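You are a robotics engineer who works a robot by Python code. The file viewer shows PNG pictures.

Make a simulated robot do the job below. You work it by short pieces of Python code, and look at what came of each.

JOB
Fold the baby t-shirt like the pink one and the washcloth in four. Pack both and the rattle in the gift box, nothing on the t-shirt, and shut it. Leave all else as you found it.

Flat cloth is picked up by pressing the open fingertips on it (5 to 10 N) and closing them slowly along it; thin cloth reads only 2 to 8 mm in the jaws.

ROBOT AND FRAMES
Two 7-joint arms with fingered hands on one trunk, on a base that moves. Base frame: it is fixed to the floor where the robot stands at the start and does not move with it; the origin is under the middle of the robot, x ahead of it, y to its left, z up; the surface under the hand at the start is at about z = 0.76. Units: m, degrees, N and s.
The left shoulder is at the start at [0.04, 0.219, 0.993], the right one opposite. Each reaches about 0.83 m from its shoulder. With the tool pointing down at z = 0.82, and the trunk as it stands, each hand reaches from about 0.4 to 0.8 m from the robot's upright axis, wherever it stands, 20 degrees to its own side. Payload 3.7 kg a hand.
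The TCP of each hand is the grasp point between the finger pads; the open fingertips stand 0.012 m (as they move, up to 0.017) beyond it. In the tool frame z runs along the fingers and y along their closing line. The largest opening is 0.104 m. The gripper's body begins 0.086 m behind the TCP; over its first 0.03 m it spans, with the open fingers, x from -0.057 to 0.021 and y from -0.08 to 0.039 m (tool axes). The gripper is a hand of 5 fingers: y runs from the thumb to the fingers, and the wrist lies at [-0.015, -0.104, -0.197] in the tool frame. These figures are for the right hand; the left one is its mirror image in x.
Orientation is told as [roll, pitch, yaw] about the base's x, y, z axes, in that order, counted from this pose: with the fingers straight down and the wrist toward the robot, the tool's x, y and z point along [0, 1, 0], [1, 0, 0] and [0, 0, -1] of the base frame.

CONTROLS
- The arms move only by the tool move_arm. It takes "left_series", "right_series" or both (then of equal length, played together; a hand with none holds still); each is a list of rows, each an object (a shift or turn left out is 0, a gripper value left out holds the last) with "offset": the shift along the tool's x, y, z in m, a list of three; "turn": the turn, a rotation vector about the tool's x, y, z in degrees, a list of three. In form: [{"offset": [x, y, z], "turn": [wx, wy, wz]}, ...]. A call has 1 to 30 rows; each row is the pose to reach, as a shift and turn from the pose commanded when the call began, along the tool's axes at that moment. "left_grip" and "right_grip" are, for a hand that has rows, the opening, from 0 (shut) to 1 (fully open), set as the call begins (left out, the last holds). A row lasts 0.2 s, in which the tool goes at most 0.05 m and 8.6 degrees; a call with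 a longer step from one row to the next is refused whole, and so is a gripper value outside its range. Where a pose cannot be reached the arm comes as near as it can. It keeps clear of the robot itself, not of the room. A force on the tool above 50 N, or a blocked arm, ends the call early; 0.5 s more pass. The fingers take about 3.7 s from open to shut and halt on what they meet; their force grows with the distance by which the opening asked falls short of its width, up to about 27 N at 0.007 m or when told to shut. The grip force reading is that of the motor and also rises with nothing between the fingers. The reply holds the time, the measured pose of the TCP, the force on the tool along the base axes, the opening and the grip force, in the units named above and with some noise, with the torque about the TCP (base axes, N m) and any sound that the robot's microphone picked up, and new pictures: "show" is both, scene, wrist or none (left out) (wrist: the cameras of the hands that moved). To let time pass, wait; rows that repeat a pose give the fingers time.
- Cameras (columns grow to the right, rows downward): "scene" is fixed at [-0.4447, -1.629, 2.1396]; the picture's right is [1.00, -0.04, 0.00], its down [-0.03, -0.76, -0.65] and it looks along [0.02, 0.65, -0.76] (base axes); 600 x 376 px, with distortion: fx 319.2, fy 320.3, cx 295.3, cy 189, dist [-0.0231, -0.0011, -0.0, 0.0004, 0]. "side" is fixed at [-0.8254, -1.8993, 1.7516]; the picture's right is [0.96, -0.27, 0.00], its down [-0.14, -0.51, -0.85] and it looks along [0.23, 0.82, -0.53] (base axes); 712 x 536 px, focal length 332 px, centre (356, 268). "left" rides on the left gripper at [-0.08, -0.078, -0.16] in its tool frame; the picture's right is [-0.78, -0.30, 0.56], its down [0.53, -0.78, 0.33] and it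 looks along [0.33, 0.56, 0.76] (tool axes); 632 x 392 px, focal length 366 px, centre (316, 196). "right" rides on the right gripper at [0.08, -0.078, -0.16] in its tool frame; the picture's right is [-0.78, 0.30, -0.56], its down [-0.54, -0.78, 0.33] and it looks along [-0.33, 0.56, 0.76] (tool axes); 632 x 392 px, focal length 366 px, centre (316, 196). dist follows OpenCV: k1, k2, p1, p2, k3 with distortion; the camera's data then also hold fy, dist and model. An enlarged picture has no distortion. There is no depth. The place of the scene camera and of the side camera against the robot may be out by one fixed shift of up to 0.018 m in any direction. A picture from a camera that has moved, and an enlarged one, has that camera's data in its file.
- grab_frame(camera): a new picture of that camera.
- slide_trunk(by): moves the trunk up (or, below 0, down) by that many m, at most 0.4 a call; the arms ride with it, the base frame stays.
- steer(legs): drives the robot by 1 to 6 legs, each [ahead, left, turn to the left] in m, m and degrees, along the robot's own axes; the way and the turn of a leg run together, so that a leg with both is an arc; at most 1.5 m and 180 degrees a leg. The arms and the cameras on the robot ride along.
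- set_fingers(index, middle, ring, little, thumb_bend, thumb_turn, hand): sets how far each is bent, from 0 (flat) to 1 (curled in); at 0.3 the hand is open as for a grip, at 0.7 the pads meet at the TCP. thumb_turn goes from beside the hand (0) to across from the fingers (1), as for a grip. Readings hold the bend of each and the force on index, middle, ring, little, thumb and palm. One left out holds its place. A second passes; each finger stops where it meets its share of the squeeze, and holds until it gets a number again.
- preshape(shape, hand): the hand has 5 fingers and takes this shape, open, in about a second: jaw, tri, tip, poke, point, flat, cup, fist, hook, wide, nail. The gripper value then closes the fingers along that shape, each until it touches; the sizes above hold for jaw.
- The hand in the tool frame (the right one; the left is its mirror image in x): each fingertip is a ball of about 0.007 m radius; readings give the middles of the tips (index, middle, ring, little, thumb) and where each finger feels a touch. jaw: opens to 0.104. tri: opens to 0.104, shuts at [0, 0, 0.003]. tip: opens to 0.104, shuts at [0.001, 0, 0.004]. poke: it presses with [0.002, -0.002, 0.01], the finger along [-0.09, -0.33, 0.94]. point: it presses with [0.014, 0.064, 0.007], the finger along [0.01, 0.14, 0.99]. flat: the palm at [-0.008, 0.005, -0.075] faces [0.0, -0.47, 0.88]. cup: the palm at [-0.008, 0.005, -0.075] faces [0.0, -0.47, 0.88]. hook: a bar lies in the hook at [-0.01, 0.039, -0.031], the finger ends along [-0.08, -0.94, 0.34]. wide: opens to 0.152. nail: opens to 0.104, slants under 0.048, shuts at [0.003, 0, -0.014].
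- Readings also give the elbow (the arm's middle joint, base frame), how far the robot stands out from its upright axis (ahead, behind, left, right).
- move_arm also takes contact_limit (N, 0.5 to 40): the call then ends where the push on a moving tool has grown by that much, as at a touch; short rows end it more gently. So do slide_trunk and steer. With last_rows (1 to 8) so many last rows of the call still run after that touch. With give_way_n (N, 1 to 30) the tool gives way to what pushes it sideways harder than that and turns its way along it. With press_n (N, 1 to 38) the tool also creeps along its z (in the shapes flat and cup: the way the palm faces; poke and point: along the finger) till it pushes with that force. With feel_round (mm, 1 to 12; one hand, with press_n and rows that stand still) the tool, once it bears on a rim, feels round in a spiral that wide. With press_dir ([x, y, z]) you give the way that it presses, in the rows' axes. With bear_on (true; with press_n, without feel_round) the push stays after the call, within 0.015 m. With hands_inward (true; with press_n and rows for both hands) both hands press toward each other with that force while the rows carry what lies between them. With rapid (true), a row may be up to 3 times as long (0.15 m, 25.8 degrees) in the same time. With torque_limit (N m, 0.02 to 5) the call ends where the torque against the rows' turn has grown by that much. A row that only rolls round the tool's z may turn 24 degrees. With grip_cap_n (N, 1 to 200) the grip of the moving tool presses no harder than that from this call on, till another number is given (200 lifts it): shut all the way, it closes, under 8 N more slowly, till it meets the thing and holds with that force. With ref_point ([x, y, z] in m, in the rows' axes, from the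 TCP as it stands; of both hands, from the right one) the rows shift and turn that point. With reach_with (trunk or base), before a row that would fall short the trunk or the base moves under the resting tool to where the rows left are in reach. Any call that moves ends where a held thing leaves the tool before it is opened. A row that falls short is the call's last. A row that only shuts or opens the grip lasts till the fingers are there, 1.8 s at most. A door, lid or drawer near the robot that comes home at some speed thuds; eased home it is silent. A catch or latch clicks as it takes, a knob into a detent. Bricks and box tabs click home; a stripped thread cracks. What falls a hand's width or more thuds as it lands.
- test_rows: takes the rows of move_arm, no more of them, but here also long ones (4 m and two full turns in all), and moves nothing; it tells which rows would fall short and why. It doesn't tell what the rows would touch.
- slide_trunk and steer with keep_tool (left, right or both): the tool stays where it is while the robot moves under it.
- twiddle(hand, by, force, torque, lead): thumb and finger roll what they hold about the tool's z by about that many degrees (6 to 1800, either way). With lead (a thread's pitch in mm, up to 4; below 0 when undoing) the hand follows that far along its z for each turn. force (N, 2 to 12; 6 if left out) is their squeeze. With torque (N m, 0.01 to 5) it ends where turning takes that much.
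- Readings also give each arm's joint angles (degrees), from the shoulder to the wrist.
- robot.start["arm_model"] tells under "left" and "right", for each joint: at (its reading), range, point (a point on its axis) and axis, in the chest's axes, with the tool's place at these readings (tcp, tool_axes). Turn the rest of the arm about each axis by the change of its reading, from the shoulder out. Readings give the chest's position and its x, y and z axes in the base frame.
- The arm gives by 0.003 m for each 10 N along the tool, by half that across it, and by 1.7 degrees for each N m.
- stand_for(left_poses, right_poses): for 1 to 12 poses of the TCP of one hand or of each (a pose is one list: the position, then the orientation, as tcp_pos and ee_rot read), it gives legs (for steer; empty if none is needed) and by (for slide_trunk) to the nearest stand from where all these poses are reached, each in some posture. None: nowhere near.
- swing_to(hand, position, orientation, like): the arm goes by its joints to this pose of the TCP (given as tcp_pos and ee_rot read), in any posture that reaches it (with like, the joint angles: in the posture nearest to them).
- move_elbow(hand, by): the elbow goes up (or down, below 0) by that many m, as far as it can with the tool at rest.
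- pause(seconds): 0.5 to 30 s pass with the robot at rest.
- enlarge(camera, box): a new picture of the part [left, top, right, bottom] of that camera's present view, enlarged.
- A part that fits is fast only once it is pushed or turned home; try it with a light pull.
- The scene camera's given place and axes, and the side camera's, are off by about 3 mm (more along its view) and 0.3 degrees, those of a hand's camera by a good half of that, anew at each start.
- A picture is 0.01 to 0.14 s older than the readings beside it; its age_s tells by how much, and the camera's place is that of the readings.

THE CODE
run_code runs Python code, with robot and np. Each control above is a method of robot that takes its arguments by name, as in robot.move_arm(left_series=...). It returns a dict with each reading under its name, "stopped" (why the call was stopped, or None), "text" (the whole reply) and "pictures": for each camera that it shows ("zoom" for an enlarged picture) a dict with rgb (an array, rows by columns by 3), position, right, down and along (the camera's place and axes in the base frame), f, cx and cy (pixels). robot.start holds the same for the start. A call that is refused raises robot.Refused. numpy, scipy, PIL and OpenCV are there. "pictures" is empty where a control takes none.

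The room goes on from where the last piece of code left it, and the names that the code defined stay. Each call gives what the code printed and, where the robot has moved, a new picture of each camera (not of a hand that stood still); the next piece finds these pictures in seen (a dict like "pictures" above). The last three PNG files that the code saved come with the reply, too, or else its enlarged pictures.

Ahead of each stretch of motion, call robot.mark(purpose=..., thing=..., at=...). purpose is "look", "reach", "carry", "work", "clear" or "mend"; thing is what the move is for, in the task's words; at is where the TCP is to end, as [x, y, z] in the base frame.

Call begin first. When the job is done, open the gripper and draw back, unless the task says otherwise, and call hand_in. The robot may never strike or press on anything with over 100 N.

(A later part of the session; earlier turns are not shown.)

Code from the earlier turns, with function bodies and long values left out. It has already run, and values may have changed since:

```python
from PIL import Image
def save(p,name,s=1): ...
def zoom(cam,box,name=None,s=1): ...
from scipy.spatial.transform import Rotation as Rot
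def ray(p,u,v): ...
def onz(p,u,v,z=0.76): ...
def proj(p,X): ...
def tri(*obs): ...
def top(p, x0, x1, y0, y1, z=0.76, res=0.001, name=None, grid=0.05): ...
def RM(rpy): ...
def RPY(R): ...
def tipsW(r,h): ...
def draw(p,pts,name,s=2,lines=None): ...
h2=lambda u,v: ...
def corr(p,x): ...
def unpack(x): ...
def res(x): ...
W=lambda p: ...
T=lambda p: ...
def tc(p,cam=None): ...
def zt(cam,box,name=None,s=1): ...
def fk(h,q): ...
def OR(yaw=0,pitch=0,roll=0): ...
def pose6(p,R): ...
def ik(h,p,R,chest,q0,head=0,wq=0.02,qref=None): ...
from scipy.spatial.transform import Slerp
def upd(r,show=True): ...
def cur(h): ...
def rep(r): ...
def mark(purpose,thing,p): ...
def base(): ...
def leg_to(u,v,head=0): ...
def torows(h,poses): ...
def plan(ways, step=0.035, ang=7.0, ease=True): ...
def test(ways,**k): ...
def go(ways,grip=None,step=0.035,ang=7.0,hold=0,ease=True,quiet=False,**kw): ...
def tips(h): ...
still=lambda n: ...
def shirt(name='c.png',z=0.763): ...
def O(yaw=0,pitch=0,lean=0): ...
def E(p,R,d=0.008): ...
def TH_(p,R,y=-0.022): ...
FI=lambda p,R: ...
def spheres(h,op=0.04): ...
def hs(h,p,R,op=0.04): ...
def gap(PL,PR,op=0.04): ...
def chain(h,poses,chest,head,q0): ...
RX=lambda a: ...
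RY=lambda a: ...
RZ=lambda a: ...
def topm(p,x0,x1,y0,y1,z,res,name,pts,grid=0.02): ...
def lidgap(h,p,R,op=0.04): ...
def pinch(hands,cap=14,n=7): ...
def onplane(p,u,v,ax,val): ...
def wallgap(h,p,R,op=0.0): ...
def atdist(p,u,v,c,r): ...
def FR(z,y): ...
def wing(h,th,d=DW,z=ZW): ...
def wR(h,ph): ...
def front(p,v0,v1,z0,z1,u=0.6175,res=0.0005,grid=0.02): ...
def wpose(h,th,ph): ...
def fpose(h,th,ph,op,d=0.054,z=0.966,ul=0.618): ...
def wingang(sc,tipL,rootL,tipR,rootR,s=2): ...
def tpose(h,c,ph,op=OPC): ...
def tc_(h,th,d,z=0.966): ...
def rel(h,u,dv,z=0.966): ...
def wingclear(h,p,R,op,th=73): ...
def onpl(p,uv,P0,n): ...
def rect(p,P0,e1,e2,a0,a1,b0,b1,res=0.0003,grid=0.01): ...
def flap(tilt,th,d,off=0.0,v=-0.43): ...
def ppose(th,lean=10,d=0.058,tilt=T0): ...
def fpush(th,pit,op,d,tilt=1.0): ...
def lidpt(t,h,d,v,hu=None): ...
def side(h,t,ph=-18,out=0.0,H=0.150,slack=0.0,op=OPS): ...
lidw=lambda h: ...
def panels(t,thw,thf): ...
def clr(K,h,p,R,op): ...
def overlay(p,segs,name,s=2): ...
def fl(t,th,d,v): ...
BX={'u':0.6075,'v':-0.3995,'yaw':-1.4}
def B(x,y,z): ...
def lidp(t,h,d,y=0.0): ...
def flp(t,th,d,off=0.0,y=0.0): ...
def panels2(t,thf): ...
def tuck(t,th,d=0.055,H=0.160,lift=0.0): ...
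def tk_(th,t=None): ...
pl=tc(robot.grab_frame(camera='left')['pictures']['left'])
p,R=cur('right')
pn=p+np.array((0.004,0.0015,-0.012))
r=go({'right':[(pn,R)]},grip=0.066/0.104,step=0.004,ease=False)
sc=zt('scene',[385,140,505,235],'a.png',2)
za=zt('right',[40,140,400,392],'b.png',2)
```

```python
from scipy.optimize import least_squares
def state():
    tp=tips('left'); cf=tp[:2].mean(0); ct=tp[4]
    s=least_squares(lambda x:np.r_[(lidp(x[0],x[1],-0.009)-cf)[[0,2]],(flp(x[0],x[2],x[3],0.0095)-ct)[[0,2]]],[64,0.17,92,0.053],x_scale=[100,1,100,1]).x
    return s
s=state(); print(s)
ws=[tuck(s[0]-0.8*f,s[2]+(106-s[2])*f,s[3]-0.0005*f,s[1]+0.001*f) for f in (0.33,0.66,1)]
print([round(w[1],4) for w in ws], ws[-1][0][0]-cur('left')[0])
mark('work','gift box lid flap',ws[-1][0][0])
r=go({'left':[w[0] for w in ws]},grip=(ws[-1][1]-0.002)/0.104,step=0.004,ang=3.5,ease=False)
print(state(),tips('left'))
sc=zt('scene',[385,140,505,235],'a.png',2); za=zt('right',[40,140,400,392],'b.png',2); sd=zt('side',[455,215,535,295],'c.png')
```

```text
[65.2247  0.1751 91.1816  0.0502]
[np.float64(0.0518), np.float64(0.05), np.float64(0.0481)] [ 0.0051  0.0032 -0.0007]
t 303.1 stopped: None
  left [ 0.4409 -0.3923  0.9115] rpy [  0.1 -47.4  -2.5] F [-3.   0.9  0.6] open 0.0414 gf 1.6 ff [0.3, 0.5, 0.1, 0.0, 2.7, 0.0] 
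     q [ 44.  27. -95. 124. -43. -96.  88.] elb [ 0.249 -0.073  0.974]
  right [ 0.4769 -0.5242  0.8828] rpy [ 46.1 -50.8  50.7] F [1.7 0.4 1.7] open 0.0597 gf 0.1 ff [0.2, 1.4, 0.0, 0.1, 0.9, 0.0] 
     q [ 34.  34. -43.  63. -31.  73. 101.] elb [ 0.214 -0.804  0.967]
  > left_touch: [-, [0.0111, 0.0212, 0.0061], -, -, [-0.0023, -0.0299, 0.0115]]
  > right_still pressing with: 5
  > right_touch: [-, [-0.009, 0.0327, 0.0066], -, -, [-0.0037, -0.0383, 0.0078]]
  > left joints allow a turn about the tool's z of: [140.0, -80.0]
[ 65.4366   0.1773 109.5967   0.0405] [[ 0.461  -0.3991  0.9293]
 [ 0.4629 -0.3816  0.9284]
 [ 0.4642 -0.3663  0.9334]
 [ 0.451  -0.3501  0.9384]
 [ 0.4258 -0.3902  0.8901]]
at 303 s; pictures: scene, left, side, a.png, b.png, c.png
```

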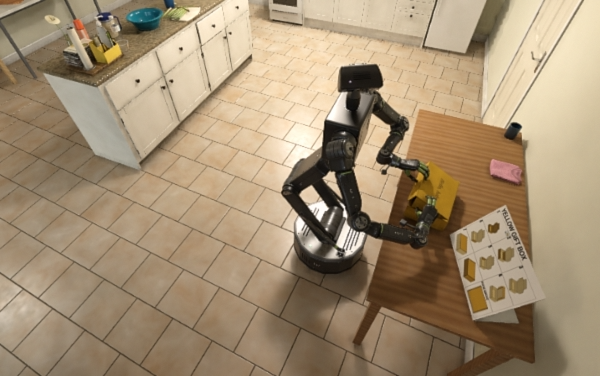

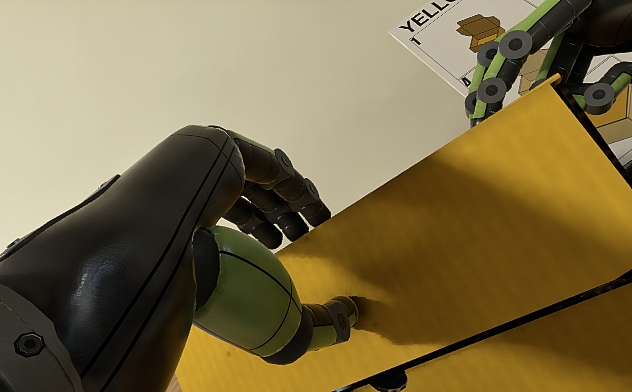

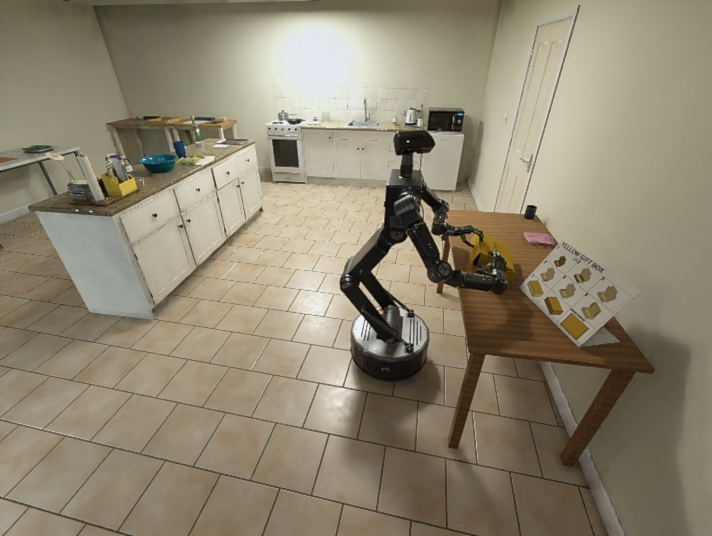

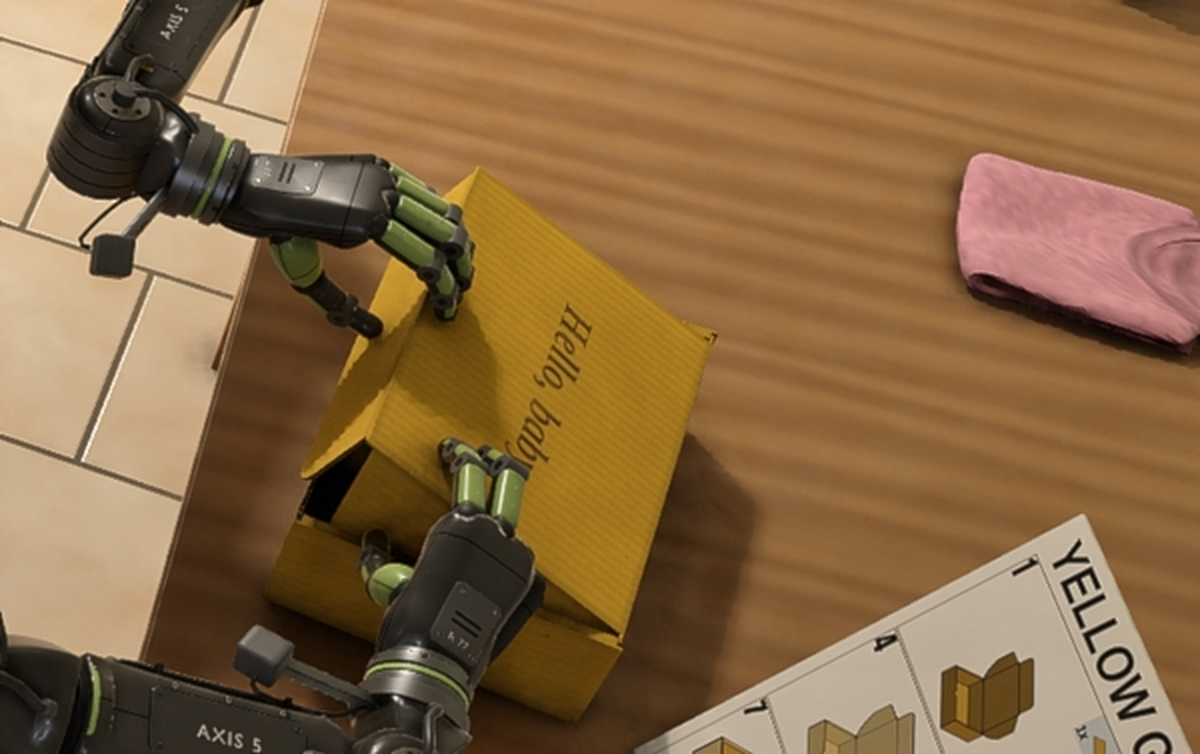

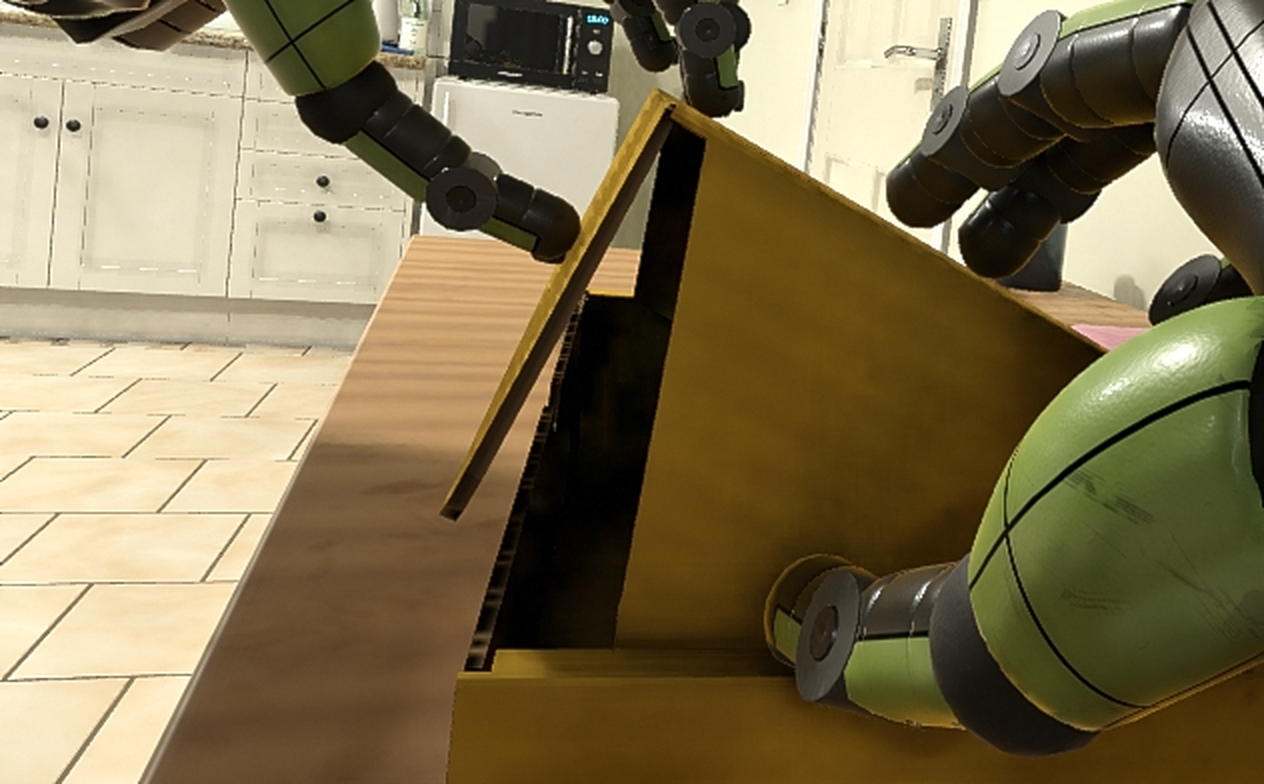

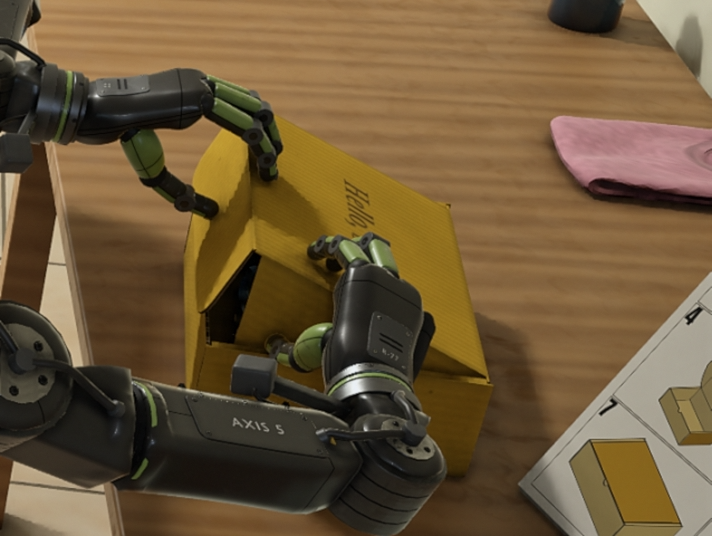

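```python
pl=tc(seen['left'])
for nm,uv in (('FR',(298,520)),('BR',(621,646)),('BL',(717,335))): print(nm,onz(sc,*h2(*uv),0.847))
print('FRtri',tri((za,*h2(457,674)),(sc,*h2(298,520))))
print('crease R',tri((za,*h2(669,107)),(sc,*h2(367,440))))
print('tip R',tri((za,*h2(450,517)),(sc,*h2(304,466))))
br=onz(sc,*h2(621,646),0.847); bl=onz(sc,*h2(717,335),0.847); dv=bl-br
print((br+bl)/2,-np.degrees(np.arctan2(dv[0],dv[1])))
BX.update(u=float((br[0]+bl[0])/2-0.0019),v=float((br[1]+bl[1])/2),yaw=float(-np.degrees(np.arctan2(dv[0],dv[1]))-0.2))
print(BX,state())
def back(off=0.0,up=0.0,lean=22,y=-0.005):
    R=RZ(BX['yaw'])@RY(-lean)@RZ(-4.5)@O(90,0)
    return B(0.002+off,y,up)-R@np.array((0.0145,0,-0.015)),R
K=panels2(65,72)
p0,R0r=cur('right'); pk,Rk=back(); sl=Slerp([0,1],Rot.from_matrix([R0r,Rk]))
wr=[(p0+np.array((0.003,-0.015,0.022)),sl(0.05).as_matrix()),((0.55,-0.535,0.925),sl(0.45).as_matrix()),back(0.008,0.055,y=-0.03),back(0.013,0.004),back(0.001)]
print([clr(K,'right',p,R,0.066) for p,R in plan({'right':wr},0.025)['right']])
print(pk,test({'right':wr},step=0.025),[gap(cur('left'),x,0.06)[0] for x in wr])
```

```text
FR [ 0.4138 -0.5351  0.847 ]
BR [ 0.6157 -0.5566  0.847 ]
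BL [ 0.6496 -0.2632  0.847 ]
FRtri (array([ 0.4128, -0.5297,  0.8404]), [0.0017, 0.0017])
crease R (array([ 0.4336, -0.5233,  0.925 ]), [0.0002, 0.0002])
tip R (array([ 0.4085, -0.49  ,  0.8484]), [0.0008, 0.0008])
[ 0.6327 -0.4099  0.847 ] -6.5918235012008015
{'u': 0.630788917632872, 'v': -0.40991362340170745, 'yaw': -6.791823501200802} [67.0235  0.1885 91.8091  0.0407]
[(0.009, 1), (0.021, 0), (0.022, 12), (0.022, 12), (0.022, 12), (0.025, 12), (0.027, 12), (0.029, 12), (0.034, 12), (0.039, 12), (0.042, 12), (0.042, 12), (0.036, 12), (0.024, 12), (0.012, 13), (0.002, 13)]
16 rows: ['every row is in reach']
[ 0.6509 -0.4185  0.8385] True [np.float64(0.102), np.float64(0.116), np.float64(0.085), np.float64(0.06), np.float64(0.052)]
at 303 s; pictures: scene, side
```

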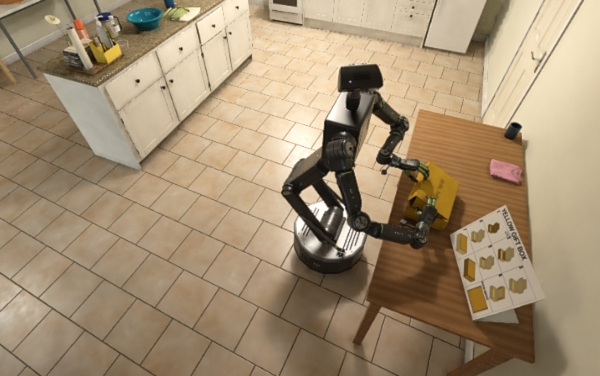

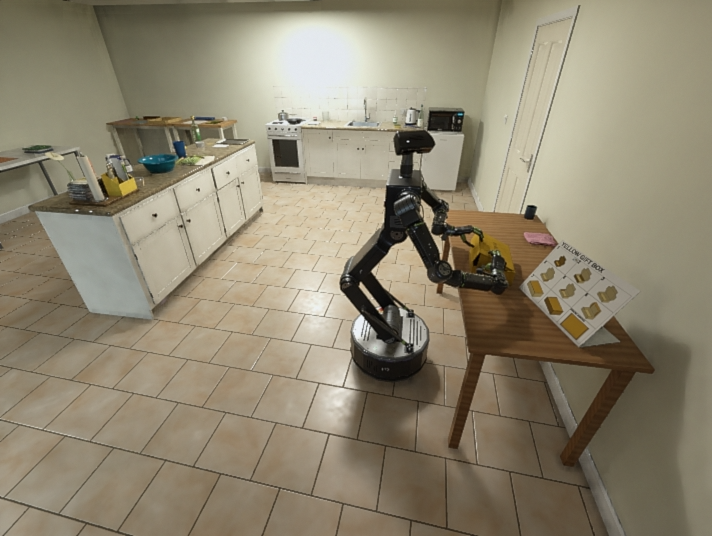

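```python
mark('mend','gift box',back()[0])
l1=tuck(66.5,78,0.043,0.176); l2=tuck(65.5,64,0.048,0.164); l3=tuck(63.5,57,0.057,0.160)
print(l1[1],l2[1],l3[1])
wl=[l1[0],l2[0]]+[l3[0]]*5
wr=[(p0,R0r),(p0+np.array((0,-0.001,0.004)),R0r),(p0+np.array((0.003,-0.015,0.026)),sl(0.05).as_matrix()),((0.55,-0.535,0.927),sl(0.45).as_matrix()),back(0.008,0.055,y=-0.03),back(0.013,0.004),back(0.0)]
stp=[0.008,0.008,0.015,0.025,0.025,0.02,0.006]
if test({'left':wl,'right':wr},step=stp):
    r=go({'left':wl,'right':wr},grip={'left':l3[1]/0.104},step=stp)
print(state(),tips('left'),tips('right'))
sc=zt('scene',[385,140,505,235],'a.png',2); sd=zt('side',[455,215,535,295],'c.png')
```

```text
0.04991270301629436 0.06621105577668429 0.07929949459141782
24 rows: ['every row is in reach']
t 309.3 stopped: None
  left [ 0.4484 -0.3868  0.9238] rpy [-0.2 -7.5 -6.5] F [-0.2  0.1  1.7] open 0.0771 gf 0.3 ff [0.1, 1.2, 0.2, 0.0, 0.2, 0.1] 
     q [ 56.  27. -72. 125.  21. -98.  73.] elb [ 0.297 -0.075  1.027]
  right [ 0.65   -0.4164  0.8364] rpy [-22.1  -1.4  79.2] F [0.  1.1 0.2] open 0.0679 gf 0.0 ff [0.0, 0.0, 0.1, 0.1, 0.0, 0.0] 
     q [ 68.  14. -80.  57. -99.  40. 130.] elb [ 0.342 -0.693  1.068]
  > left_touch: [-, [0.0121, 0.0431, 0.0107], -, -, -]
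  > left joints allow a turn about the tool's z of: [240.0, -20.0]
  > right joints allow a turn about the tool's z of: [20.0, -30.0]
[63.7218  0.1597 58.9946  0.0532] [[ 0.492  -0.3985  0.9256]
 [ 0.4931 -0.3805  0.926 ]
 [ 0.4898 -0.3636  0.9276]
 [ 0.4916 -0.3484  0.9411]
 [ 0.4044 -0.3817  0.9142]] [[ 0.6505 -0.3753  0.8304]
 [ 0.6668 -0.3783  0.8379]
 [ 0.6497 -0.4253  0.8975]
 [ 0.6582 -0.4279  0.9073]
 [ 0.6429 -0.4566  0.8322]]
at 309 s; pictures: scene, right, left, side, a.png, c.png
```

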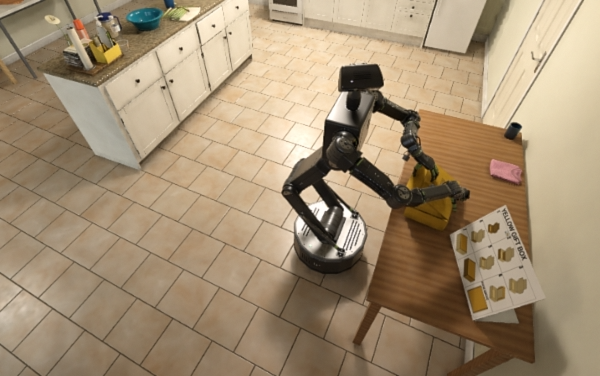

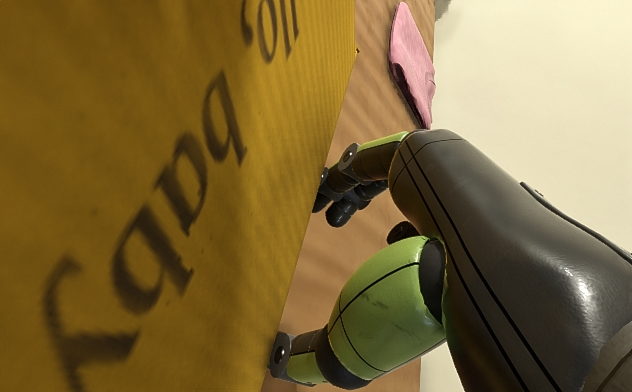

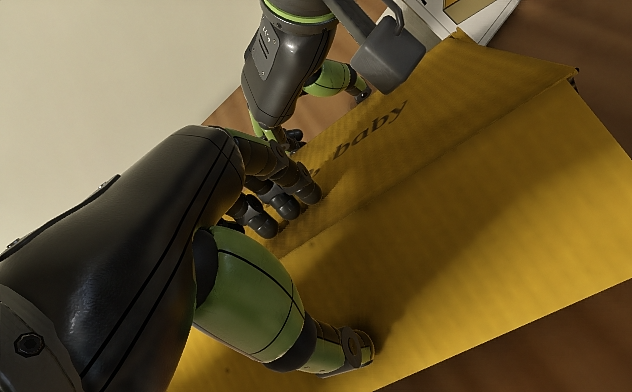

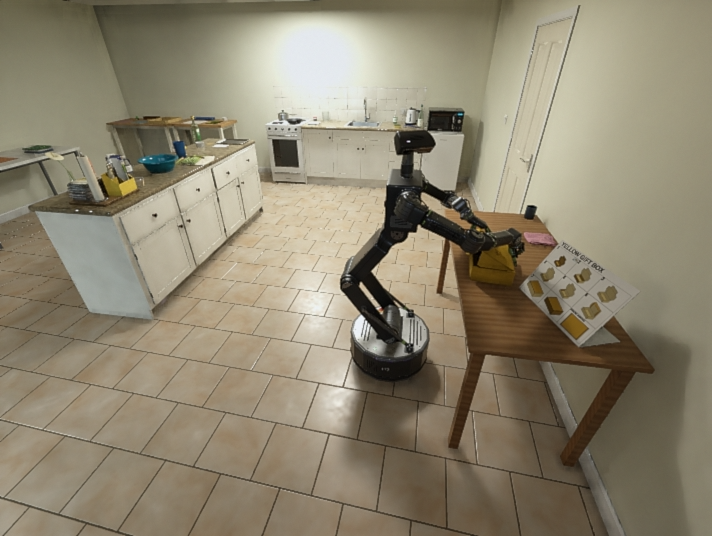

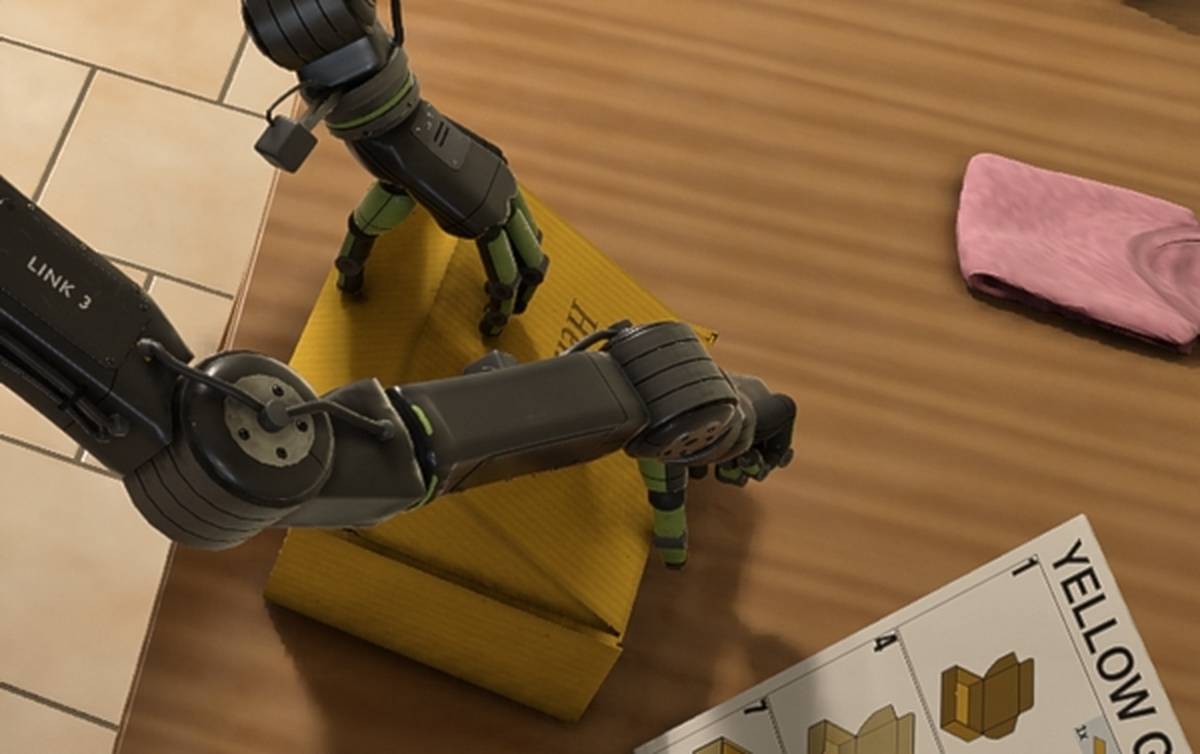

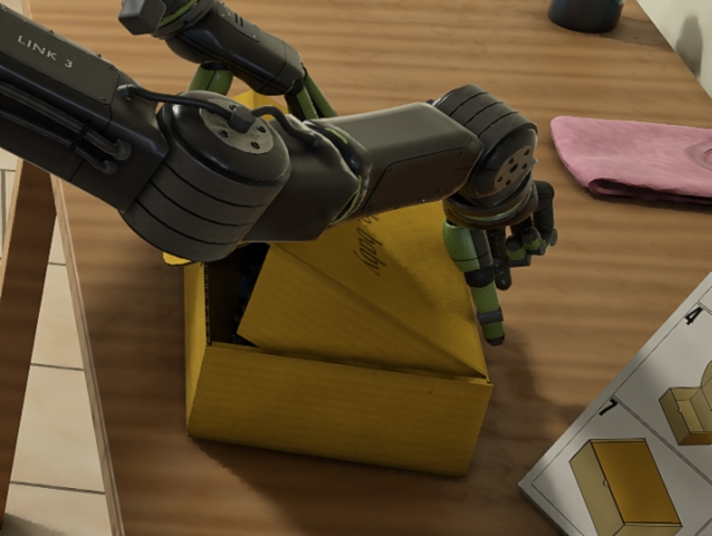

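```python
BX0=dict(BX); BX1={'u':0.621,'v':-0.405,'yaw':-2.5}
wl=[];wr=[]
for f in (0.25,0.5,0.75,1):
    BX.update({k:BX0[k]+(BX1[k]-BX0[k])*f for k in BX0})
    tq=tuck(63.5-0.5*f,59+23*f,0.055,0.160+0.001*f); wl.append(tq[0]); wr.append(back(-0.0035*min(1,2*f),-0.001))
mark('work','gift box lid flap',tuck(63,106,0.055,0.162)[0][0])
if test({'left':wl,'right':wr},step=0.006,ang=5):
    r=go({'left':wl,'right':wr},grip={'left':tq[1]/0.104},step=0.006,ang=5,ease=False)
    print(state())
    if not r['stopped']:
        ws=[tuck(63,th,0.055,0.162) for th in (90,98,106)]
        r=go({'left':[w[0] for w in ws]},grip=(ws[-1][1]+0.001)/0.104,step=0.006,ang=6,ease=False)
        print(state())
sc=zt('scene',[385,140,505,235],'a.png',2); sd=zt('side',[455,235,515,295],'c.png',2)
pl=tc(robot.grab_frame(camera='left')['pictures']['left']); Image.fromarray(pl['rgb']).resize((1264,784)).save('b.png')
```

```text
5 rows: ['every row is in reach']
t 310.5 stopped: None
  left [ 0.4409 -0.3974  0.9181] rpy [  0.1 -21.6  -2.6] F [-1.8  0.9  1.7] open 0.0627 gf 2.5 ff [0.8, 0.7, 0.0, 0.0, 2.5, 0.0] 
     q [  52.   25.  -82.  128.   -3. -101.   80.] elb [ 0.286 -0.089  1.005]
  right [ 0.6382 -0.4131  0.8373] rpy [-21.8  -1.6  83. ] F [ 2.5 -0.4 -0.3] open 0.0666 gf 0.2 ff [2.5, 0.0, 0.0, 0.1, 0.1, 0.1] 
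     q [ 68.  14. -79.  59. -97.  41. 126.] elb [ 0.343 -0.703  1.069]
  > left_touch: [[-0.0064, 0.0326, 0.009], [0.0115, 0.0334, 0.0079], -, -, [0.0002, -0.0362, 0.0096]]
  > right_touch: [[0.0154, 0.0452, -0.0123], -, -, -, -]
  > left joints allow a turn about the tool's z of: [280.0, -20.0]
  > right joints allow a turn about the tool's z of: [20.0, -40.0]
[63.7396  0.165  79.2423  0.0485]
t 311.6 stopped: None
  left [ 0.4493 -0.3977  0.9094] rpy [  0.2 -37.3  -2.7] F [-4.   0.3  2.7] open 0.052 gf 1.8 ff [0.6, 0.3, 0.0, 0.0, 4.0, 0.1] 
     q [ 49.  26. -92. 126. -26. -97.  87.] elb [ 0.274 -0.081  0.99 ]
  right [ 0.6383 -0.4128  0.8374] rpy [-21.7  -1.4  83. ] F [3.  0.2 0.4] open 0.0669 gf 0.1 ff [2.9, 0.1, 0.0, 0.0, 0.1, 0.0] 
     q [ 68.  14. -79.  59. -97.  41. 126.] elb [ 0.341 -0.7    1.069]
  > left_touch: [[-0.0063, 0.0277, 0.0078], -, -, -, [0.0014, -0.0309, 0.0082]]
  > right_touch: [[0.016, 0.0452, -0.0135], -, -, -, -]
  > left joints allow a turn about the tool's z of: [120.0, -70.0]
[ 64.3105   0.1637 105.1658   0.0487]
at 312 s; pictures: scene, right, left, side, a.png, c.png, b.png
```

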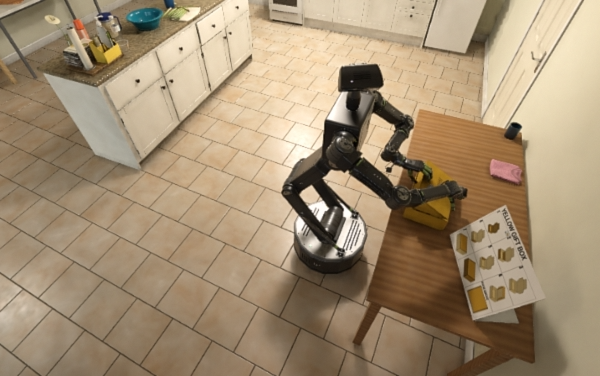

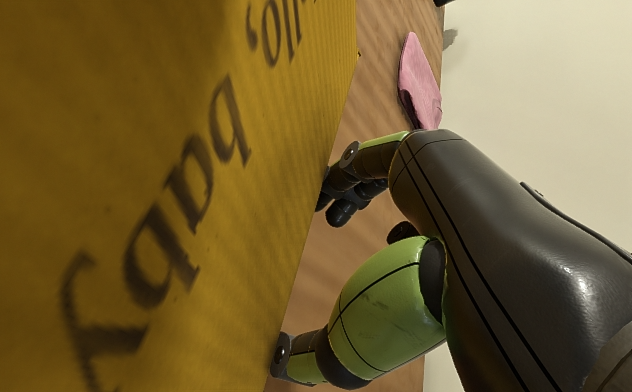

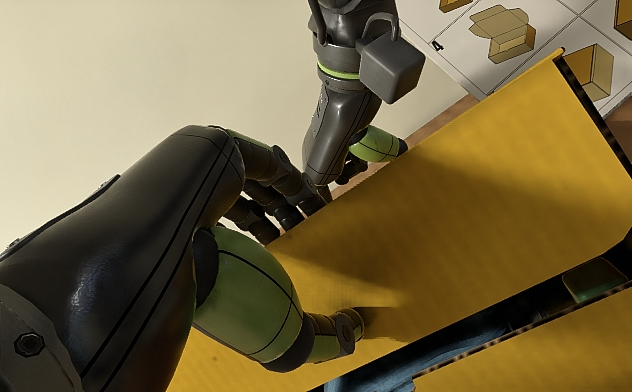

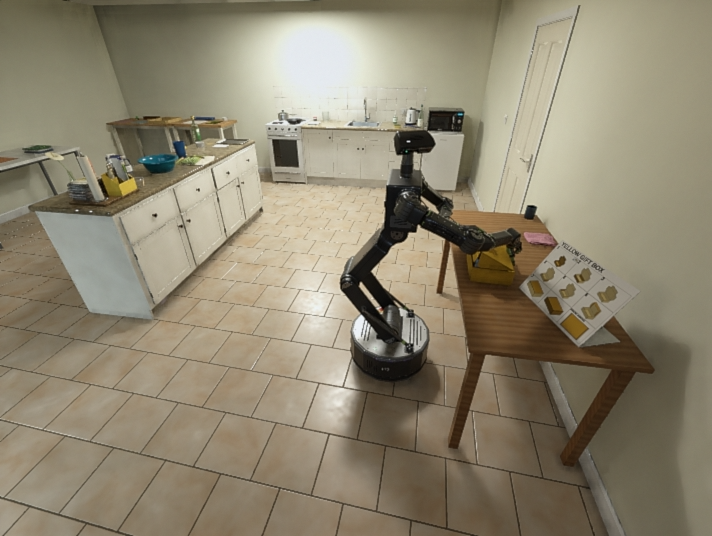

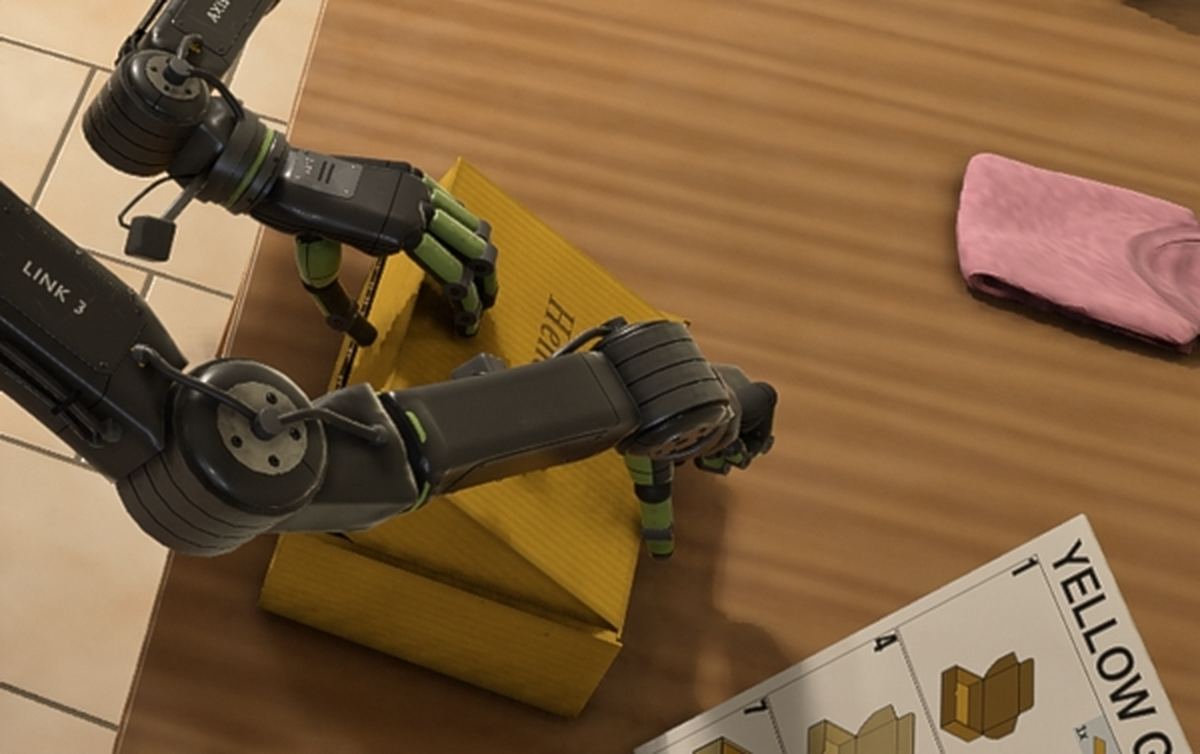

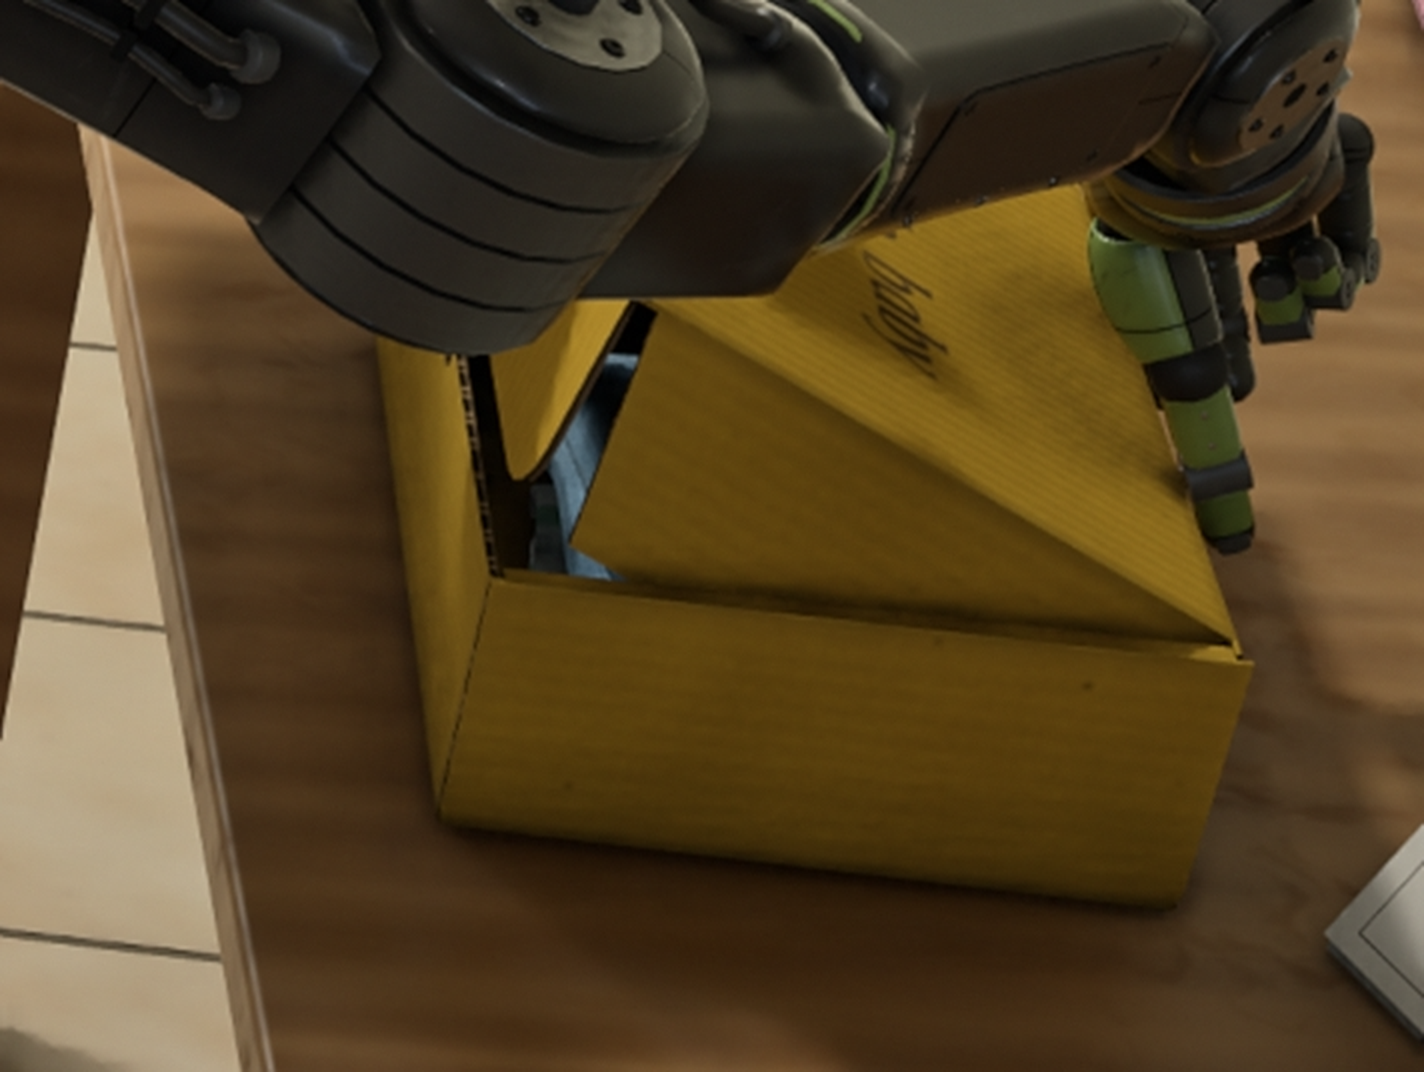

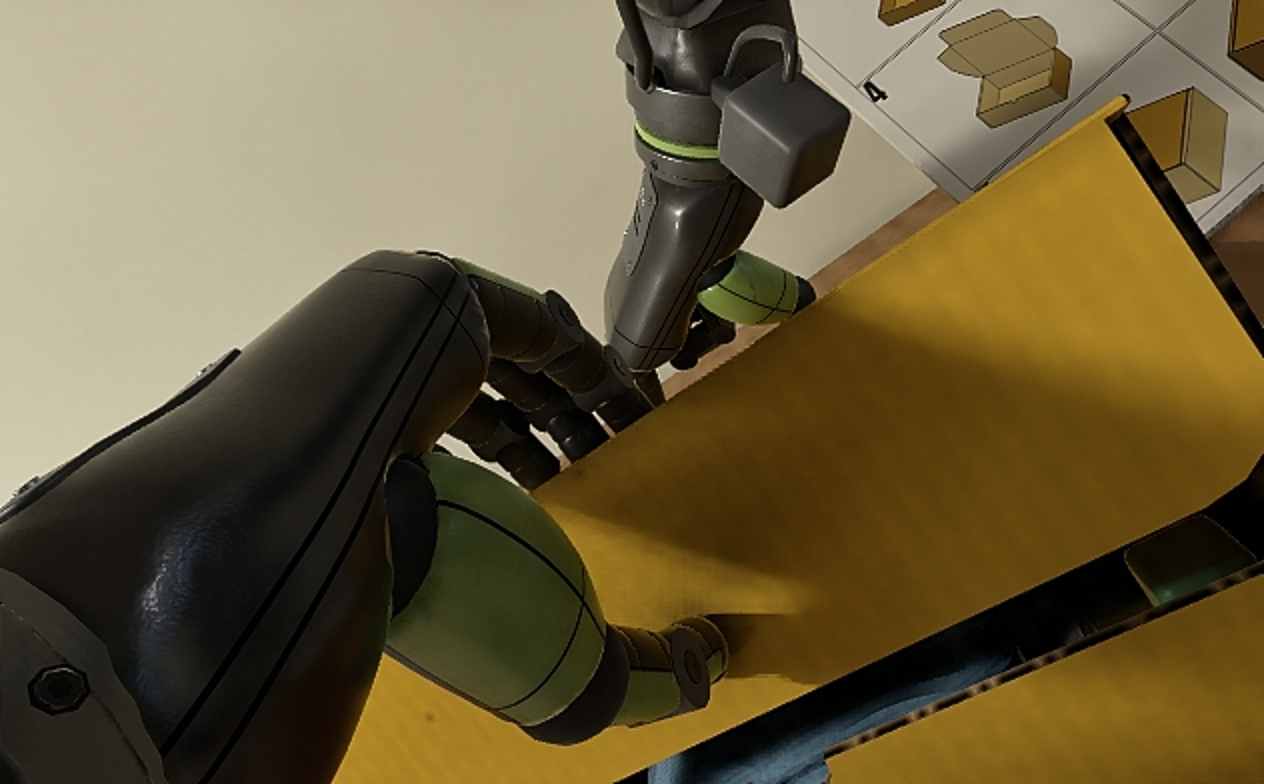

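```python
def about(p,R,da):
    Q=RZ(BX['yaw'])@RY(-da)@RZ(-BX['yaw']); c=B(0,0,0); return c+Q@(p-c),Q@R
p,R=cur('left'); print(tips('left'))
w=[about(p,R,a) for a in (2.7,5.4,8.0)]
mark('work','gift box lid',w[-1][0])
if test({'left':w},step=0.007):
    r=go({'left':w},step=0.007,ease=False)
print(state(),tips('left'))
sc=zt('scene',[385,140,505,235],'a.png',2); sd=zt('side',[455,235,515,295],'c.png',2)
pl=tc(robot.grab_frame(camera='left')['pictures']['left']); Image.fromarray(pl['rgb']).resize((1264,784)).save('b.png')
```

```text
[[ 0.4775 -0.405   0.9256]
 [ 0.4775 -0.3878  0.9266]
 [ 0.4768 -0.3709  0.9295]
 [ 0.4699 -0.3552  0.9385]
 [ 0.4239 -0.3957  0.887 ]]
5 rows: ['every row is in reach']
t 312.9 stopped: stopped in row 3 (left hand): the held thing left the tool; the commanded pose is now the measured one
  left [ 0.4452 -0.3975  0.8962] rpy [ -0.  -41.7  -2.2] F [-1.6 -0.1  2.1] open 0.0605 gf 0.1 ff [0.0, 0.0, 0.0, 0.0, 2.9, 0.0] 
     q [ 48.  26. -96. 123. -35. -97.  90.] elb [ 0.269 -0.081  0.985]
  right [ 0.6381 -0.4117  0.838 ] rpy [-21.8  -1.7  82.8] F [ 1.7 -0.1 -0.2] open 0.0662 gf 0.0 ff [1.9, 0.0, 0.0, 0.0, 0.1, 0.1] 
     q [ 68.  14. -79.  58. -97.  41. 126.] elb [ 0.345 -0.7    1.068]
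  > left_touch: [-, -, -, -, [0.0004, -0.0334, 0.0075]]
  > right_touch: [[0.0159, 0.045, -0.0125], -, -, -, -]
  > left joints allow a turn about the tool's z of: [130.0, -70.0]
  > stopped in row 3 (left hand): the held thing left the tool; the commanded pose is now the measured one
[ 67.3591   0.1623 102.776    0.0572] [[ 0.4742 -0.4048  0.9176]
 [ 0.4753 -0.3878  0.918 ]
 [ 0.4738 -0.3698  0.921 ]
 [ 0.467  -0.355   0.93  ]
 [ 0.4186 -0.3962  0.8688]]
at 313 s; pictures: scene, left, side, a.png, c.png, b.png
```

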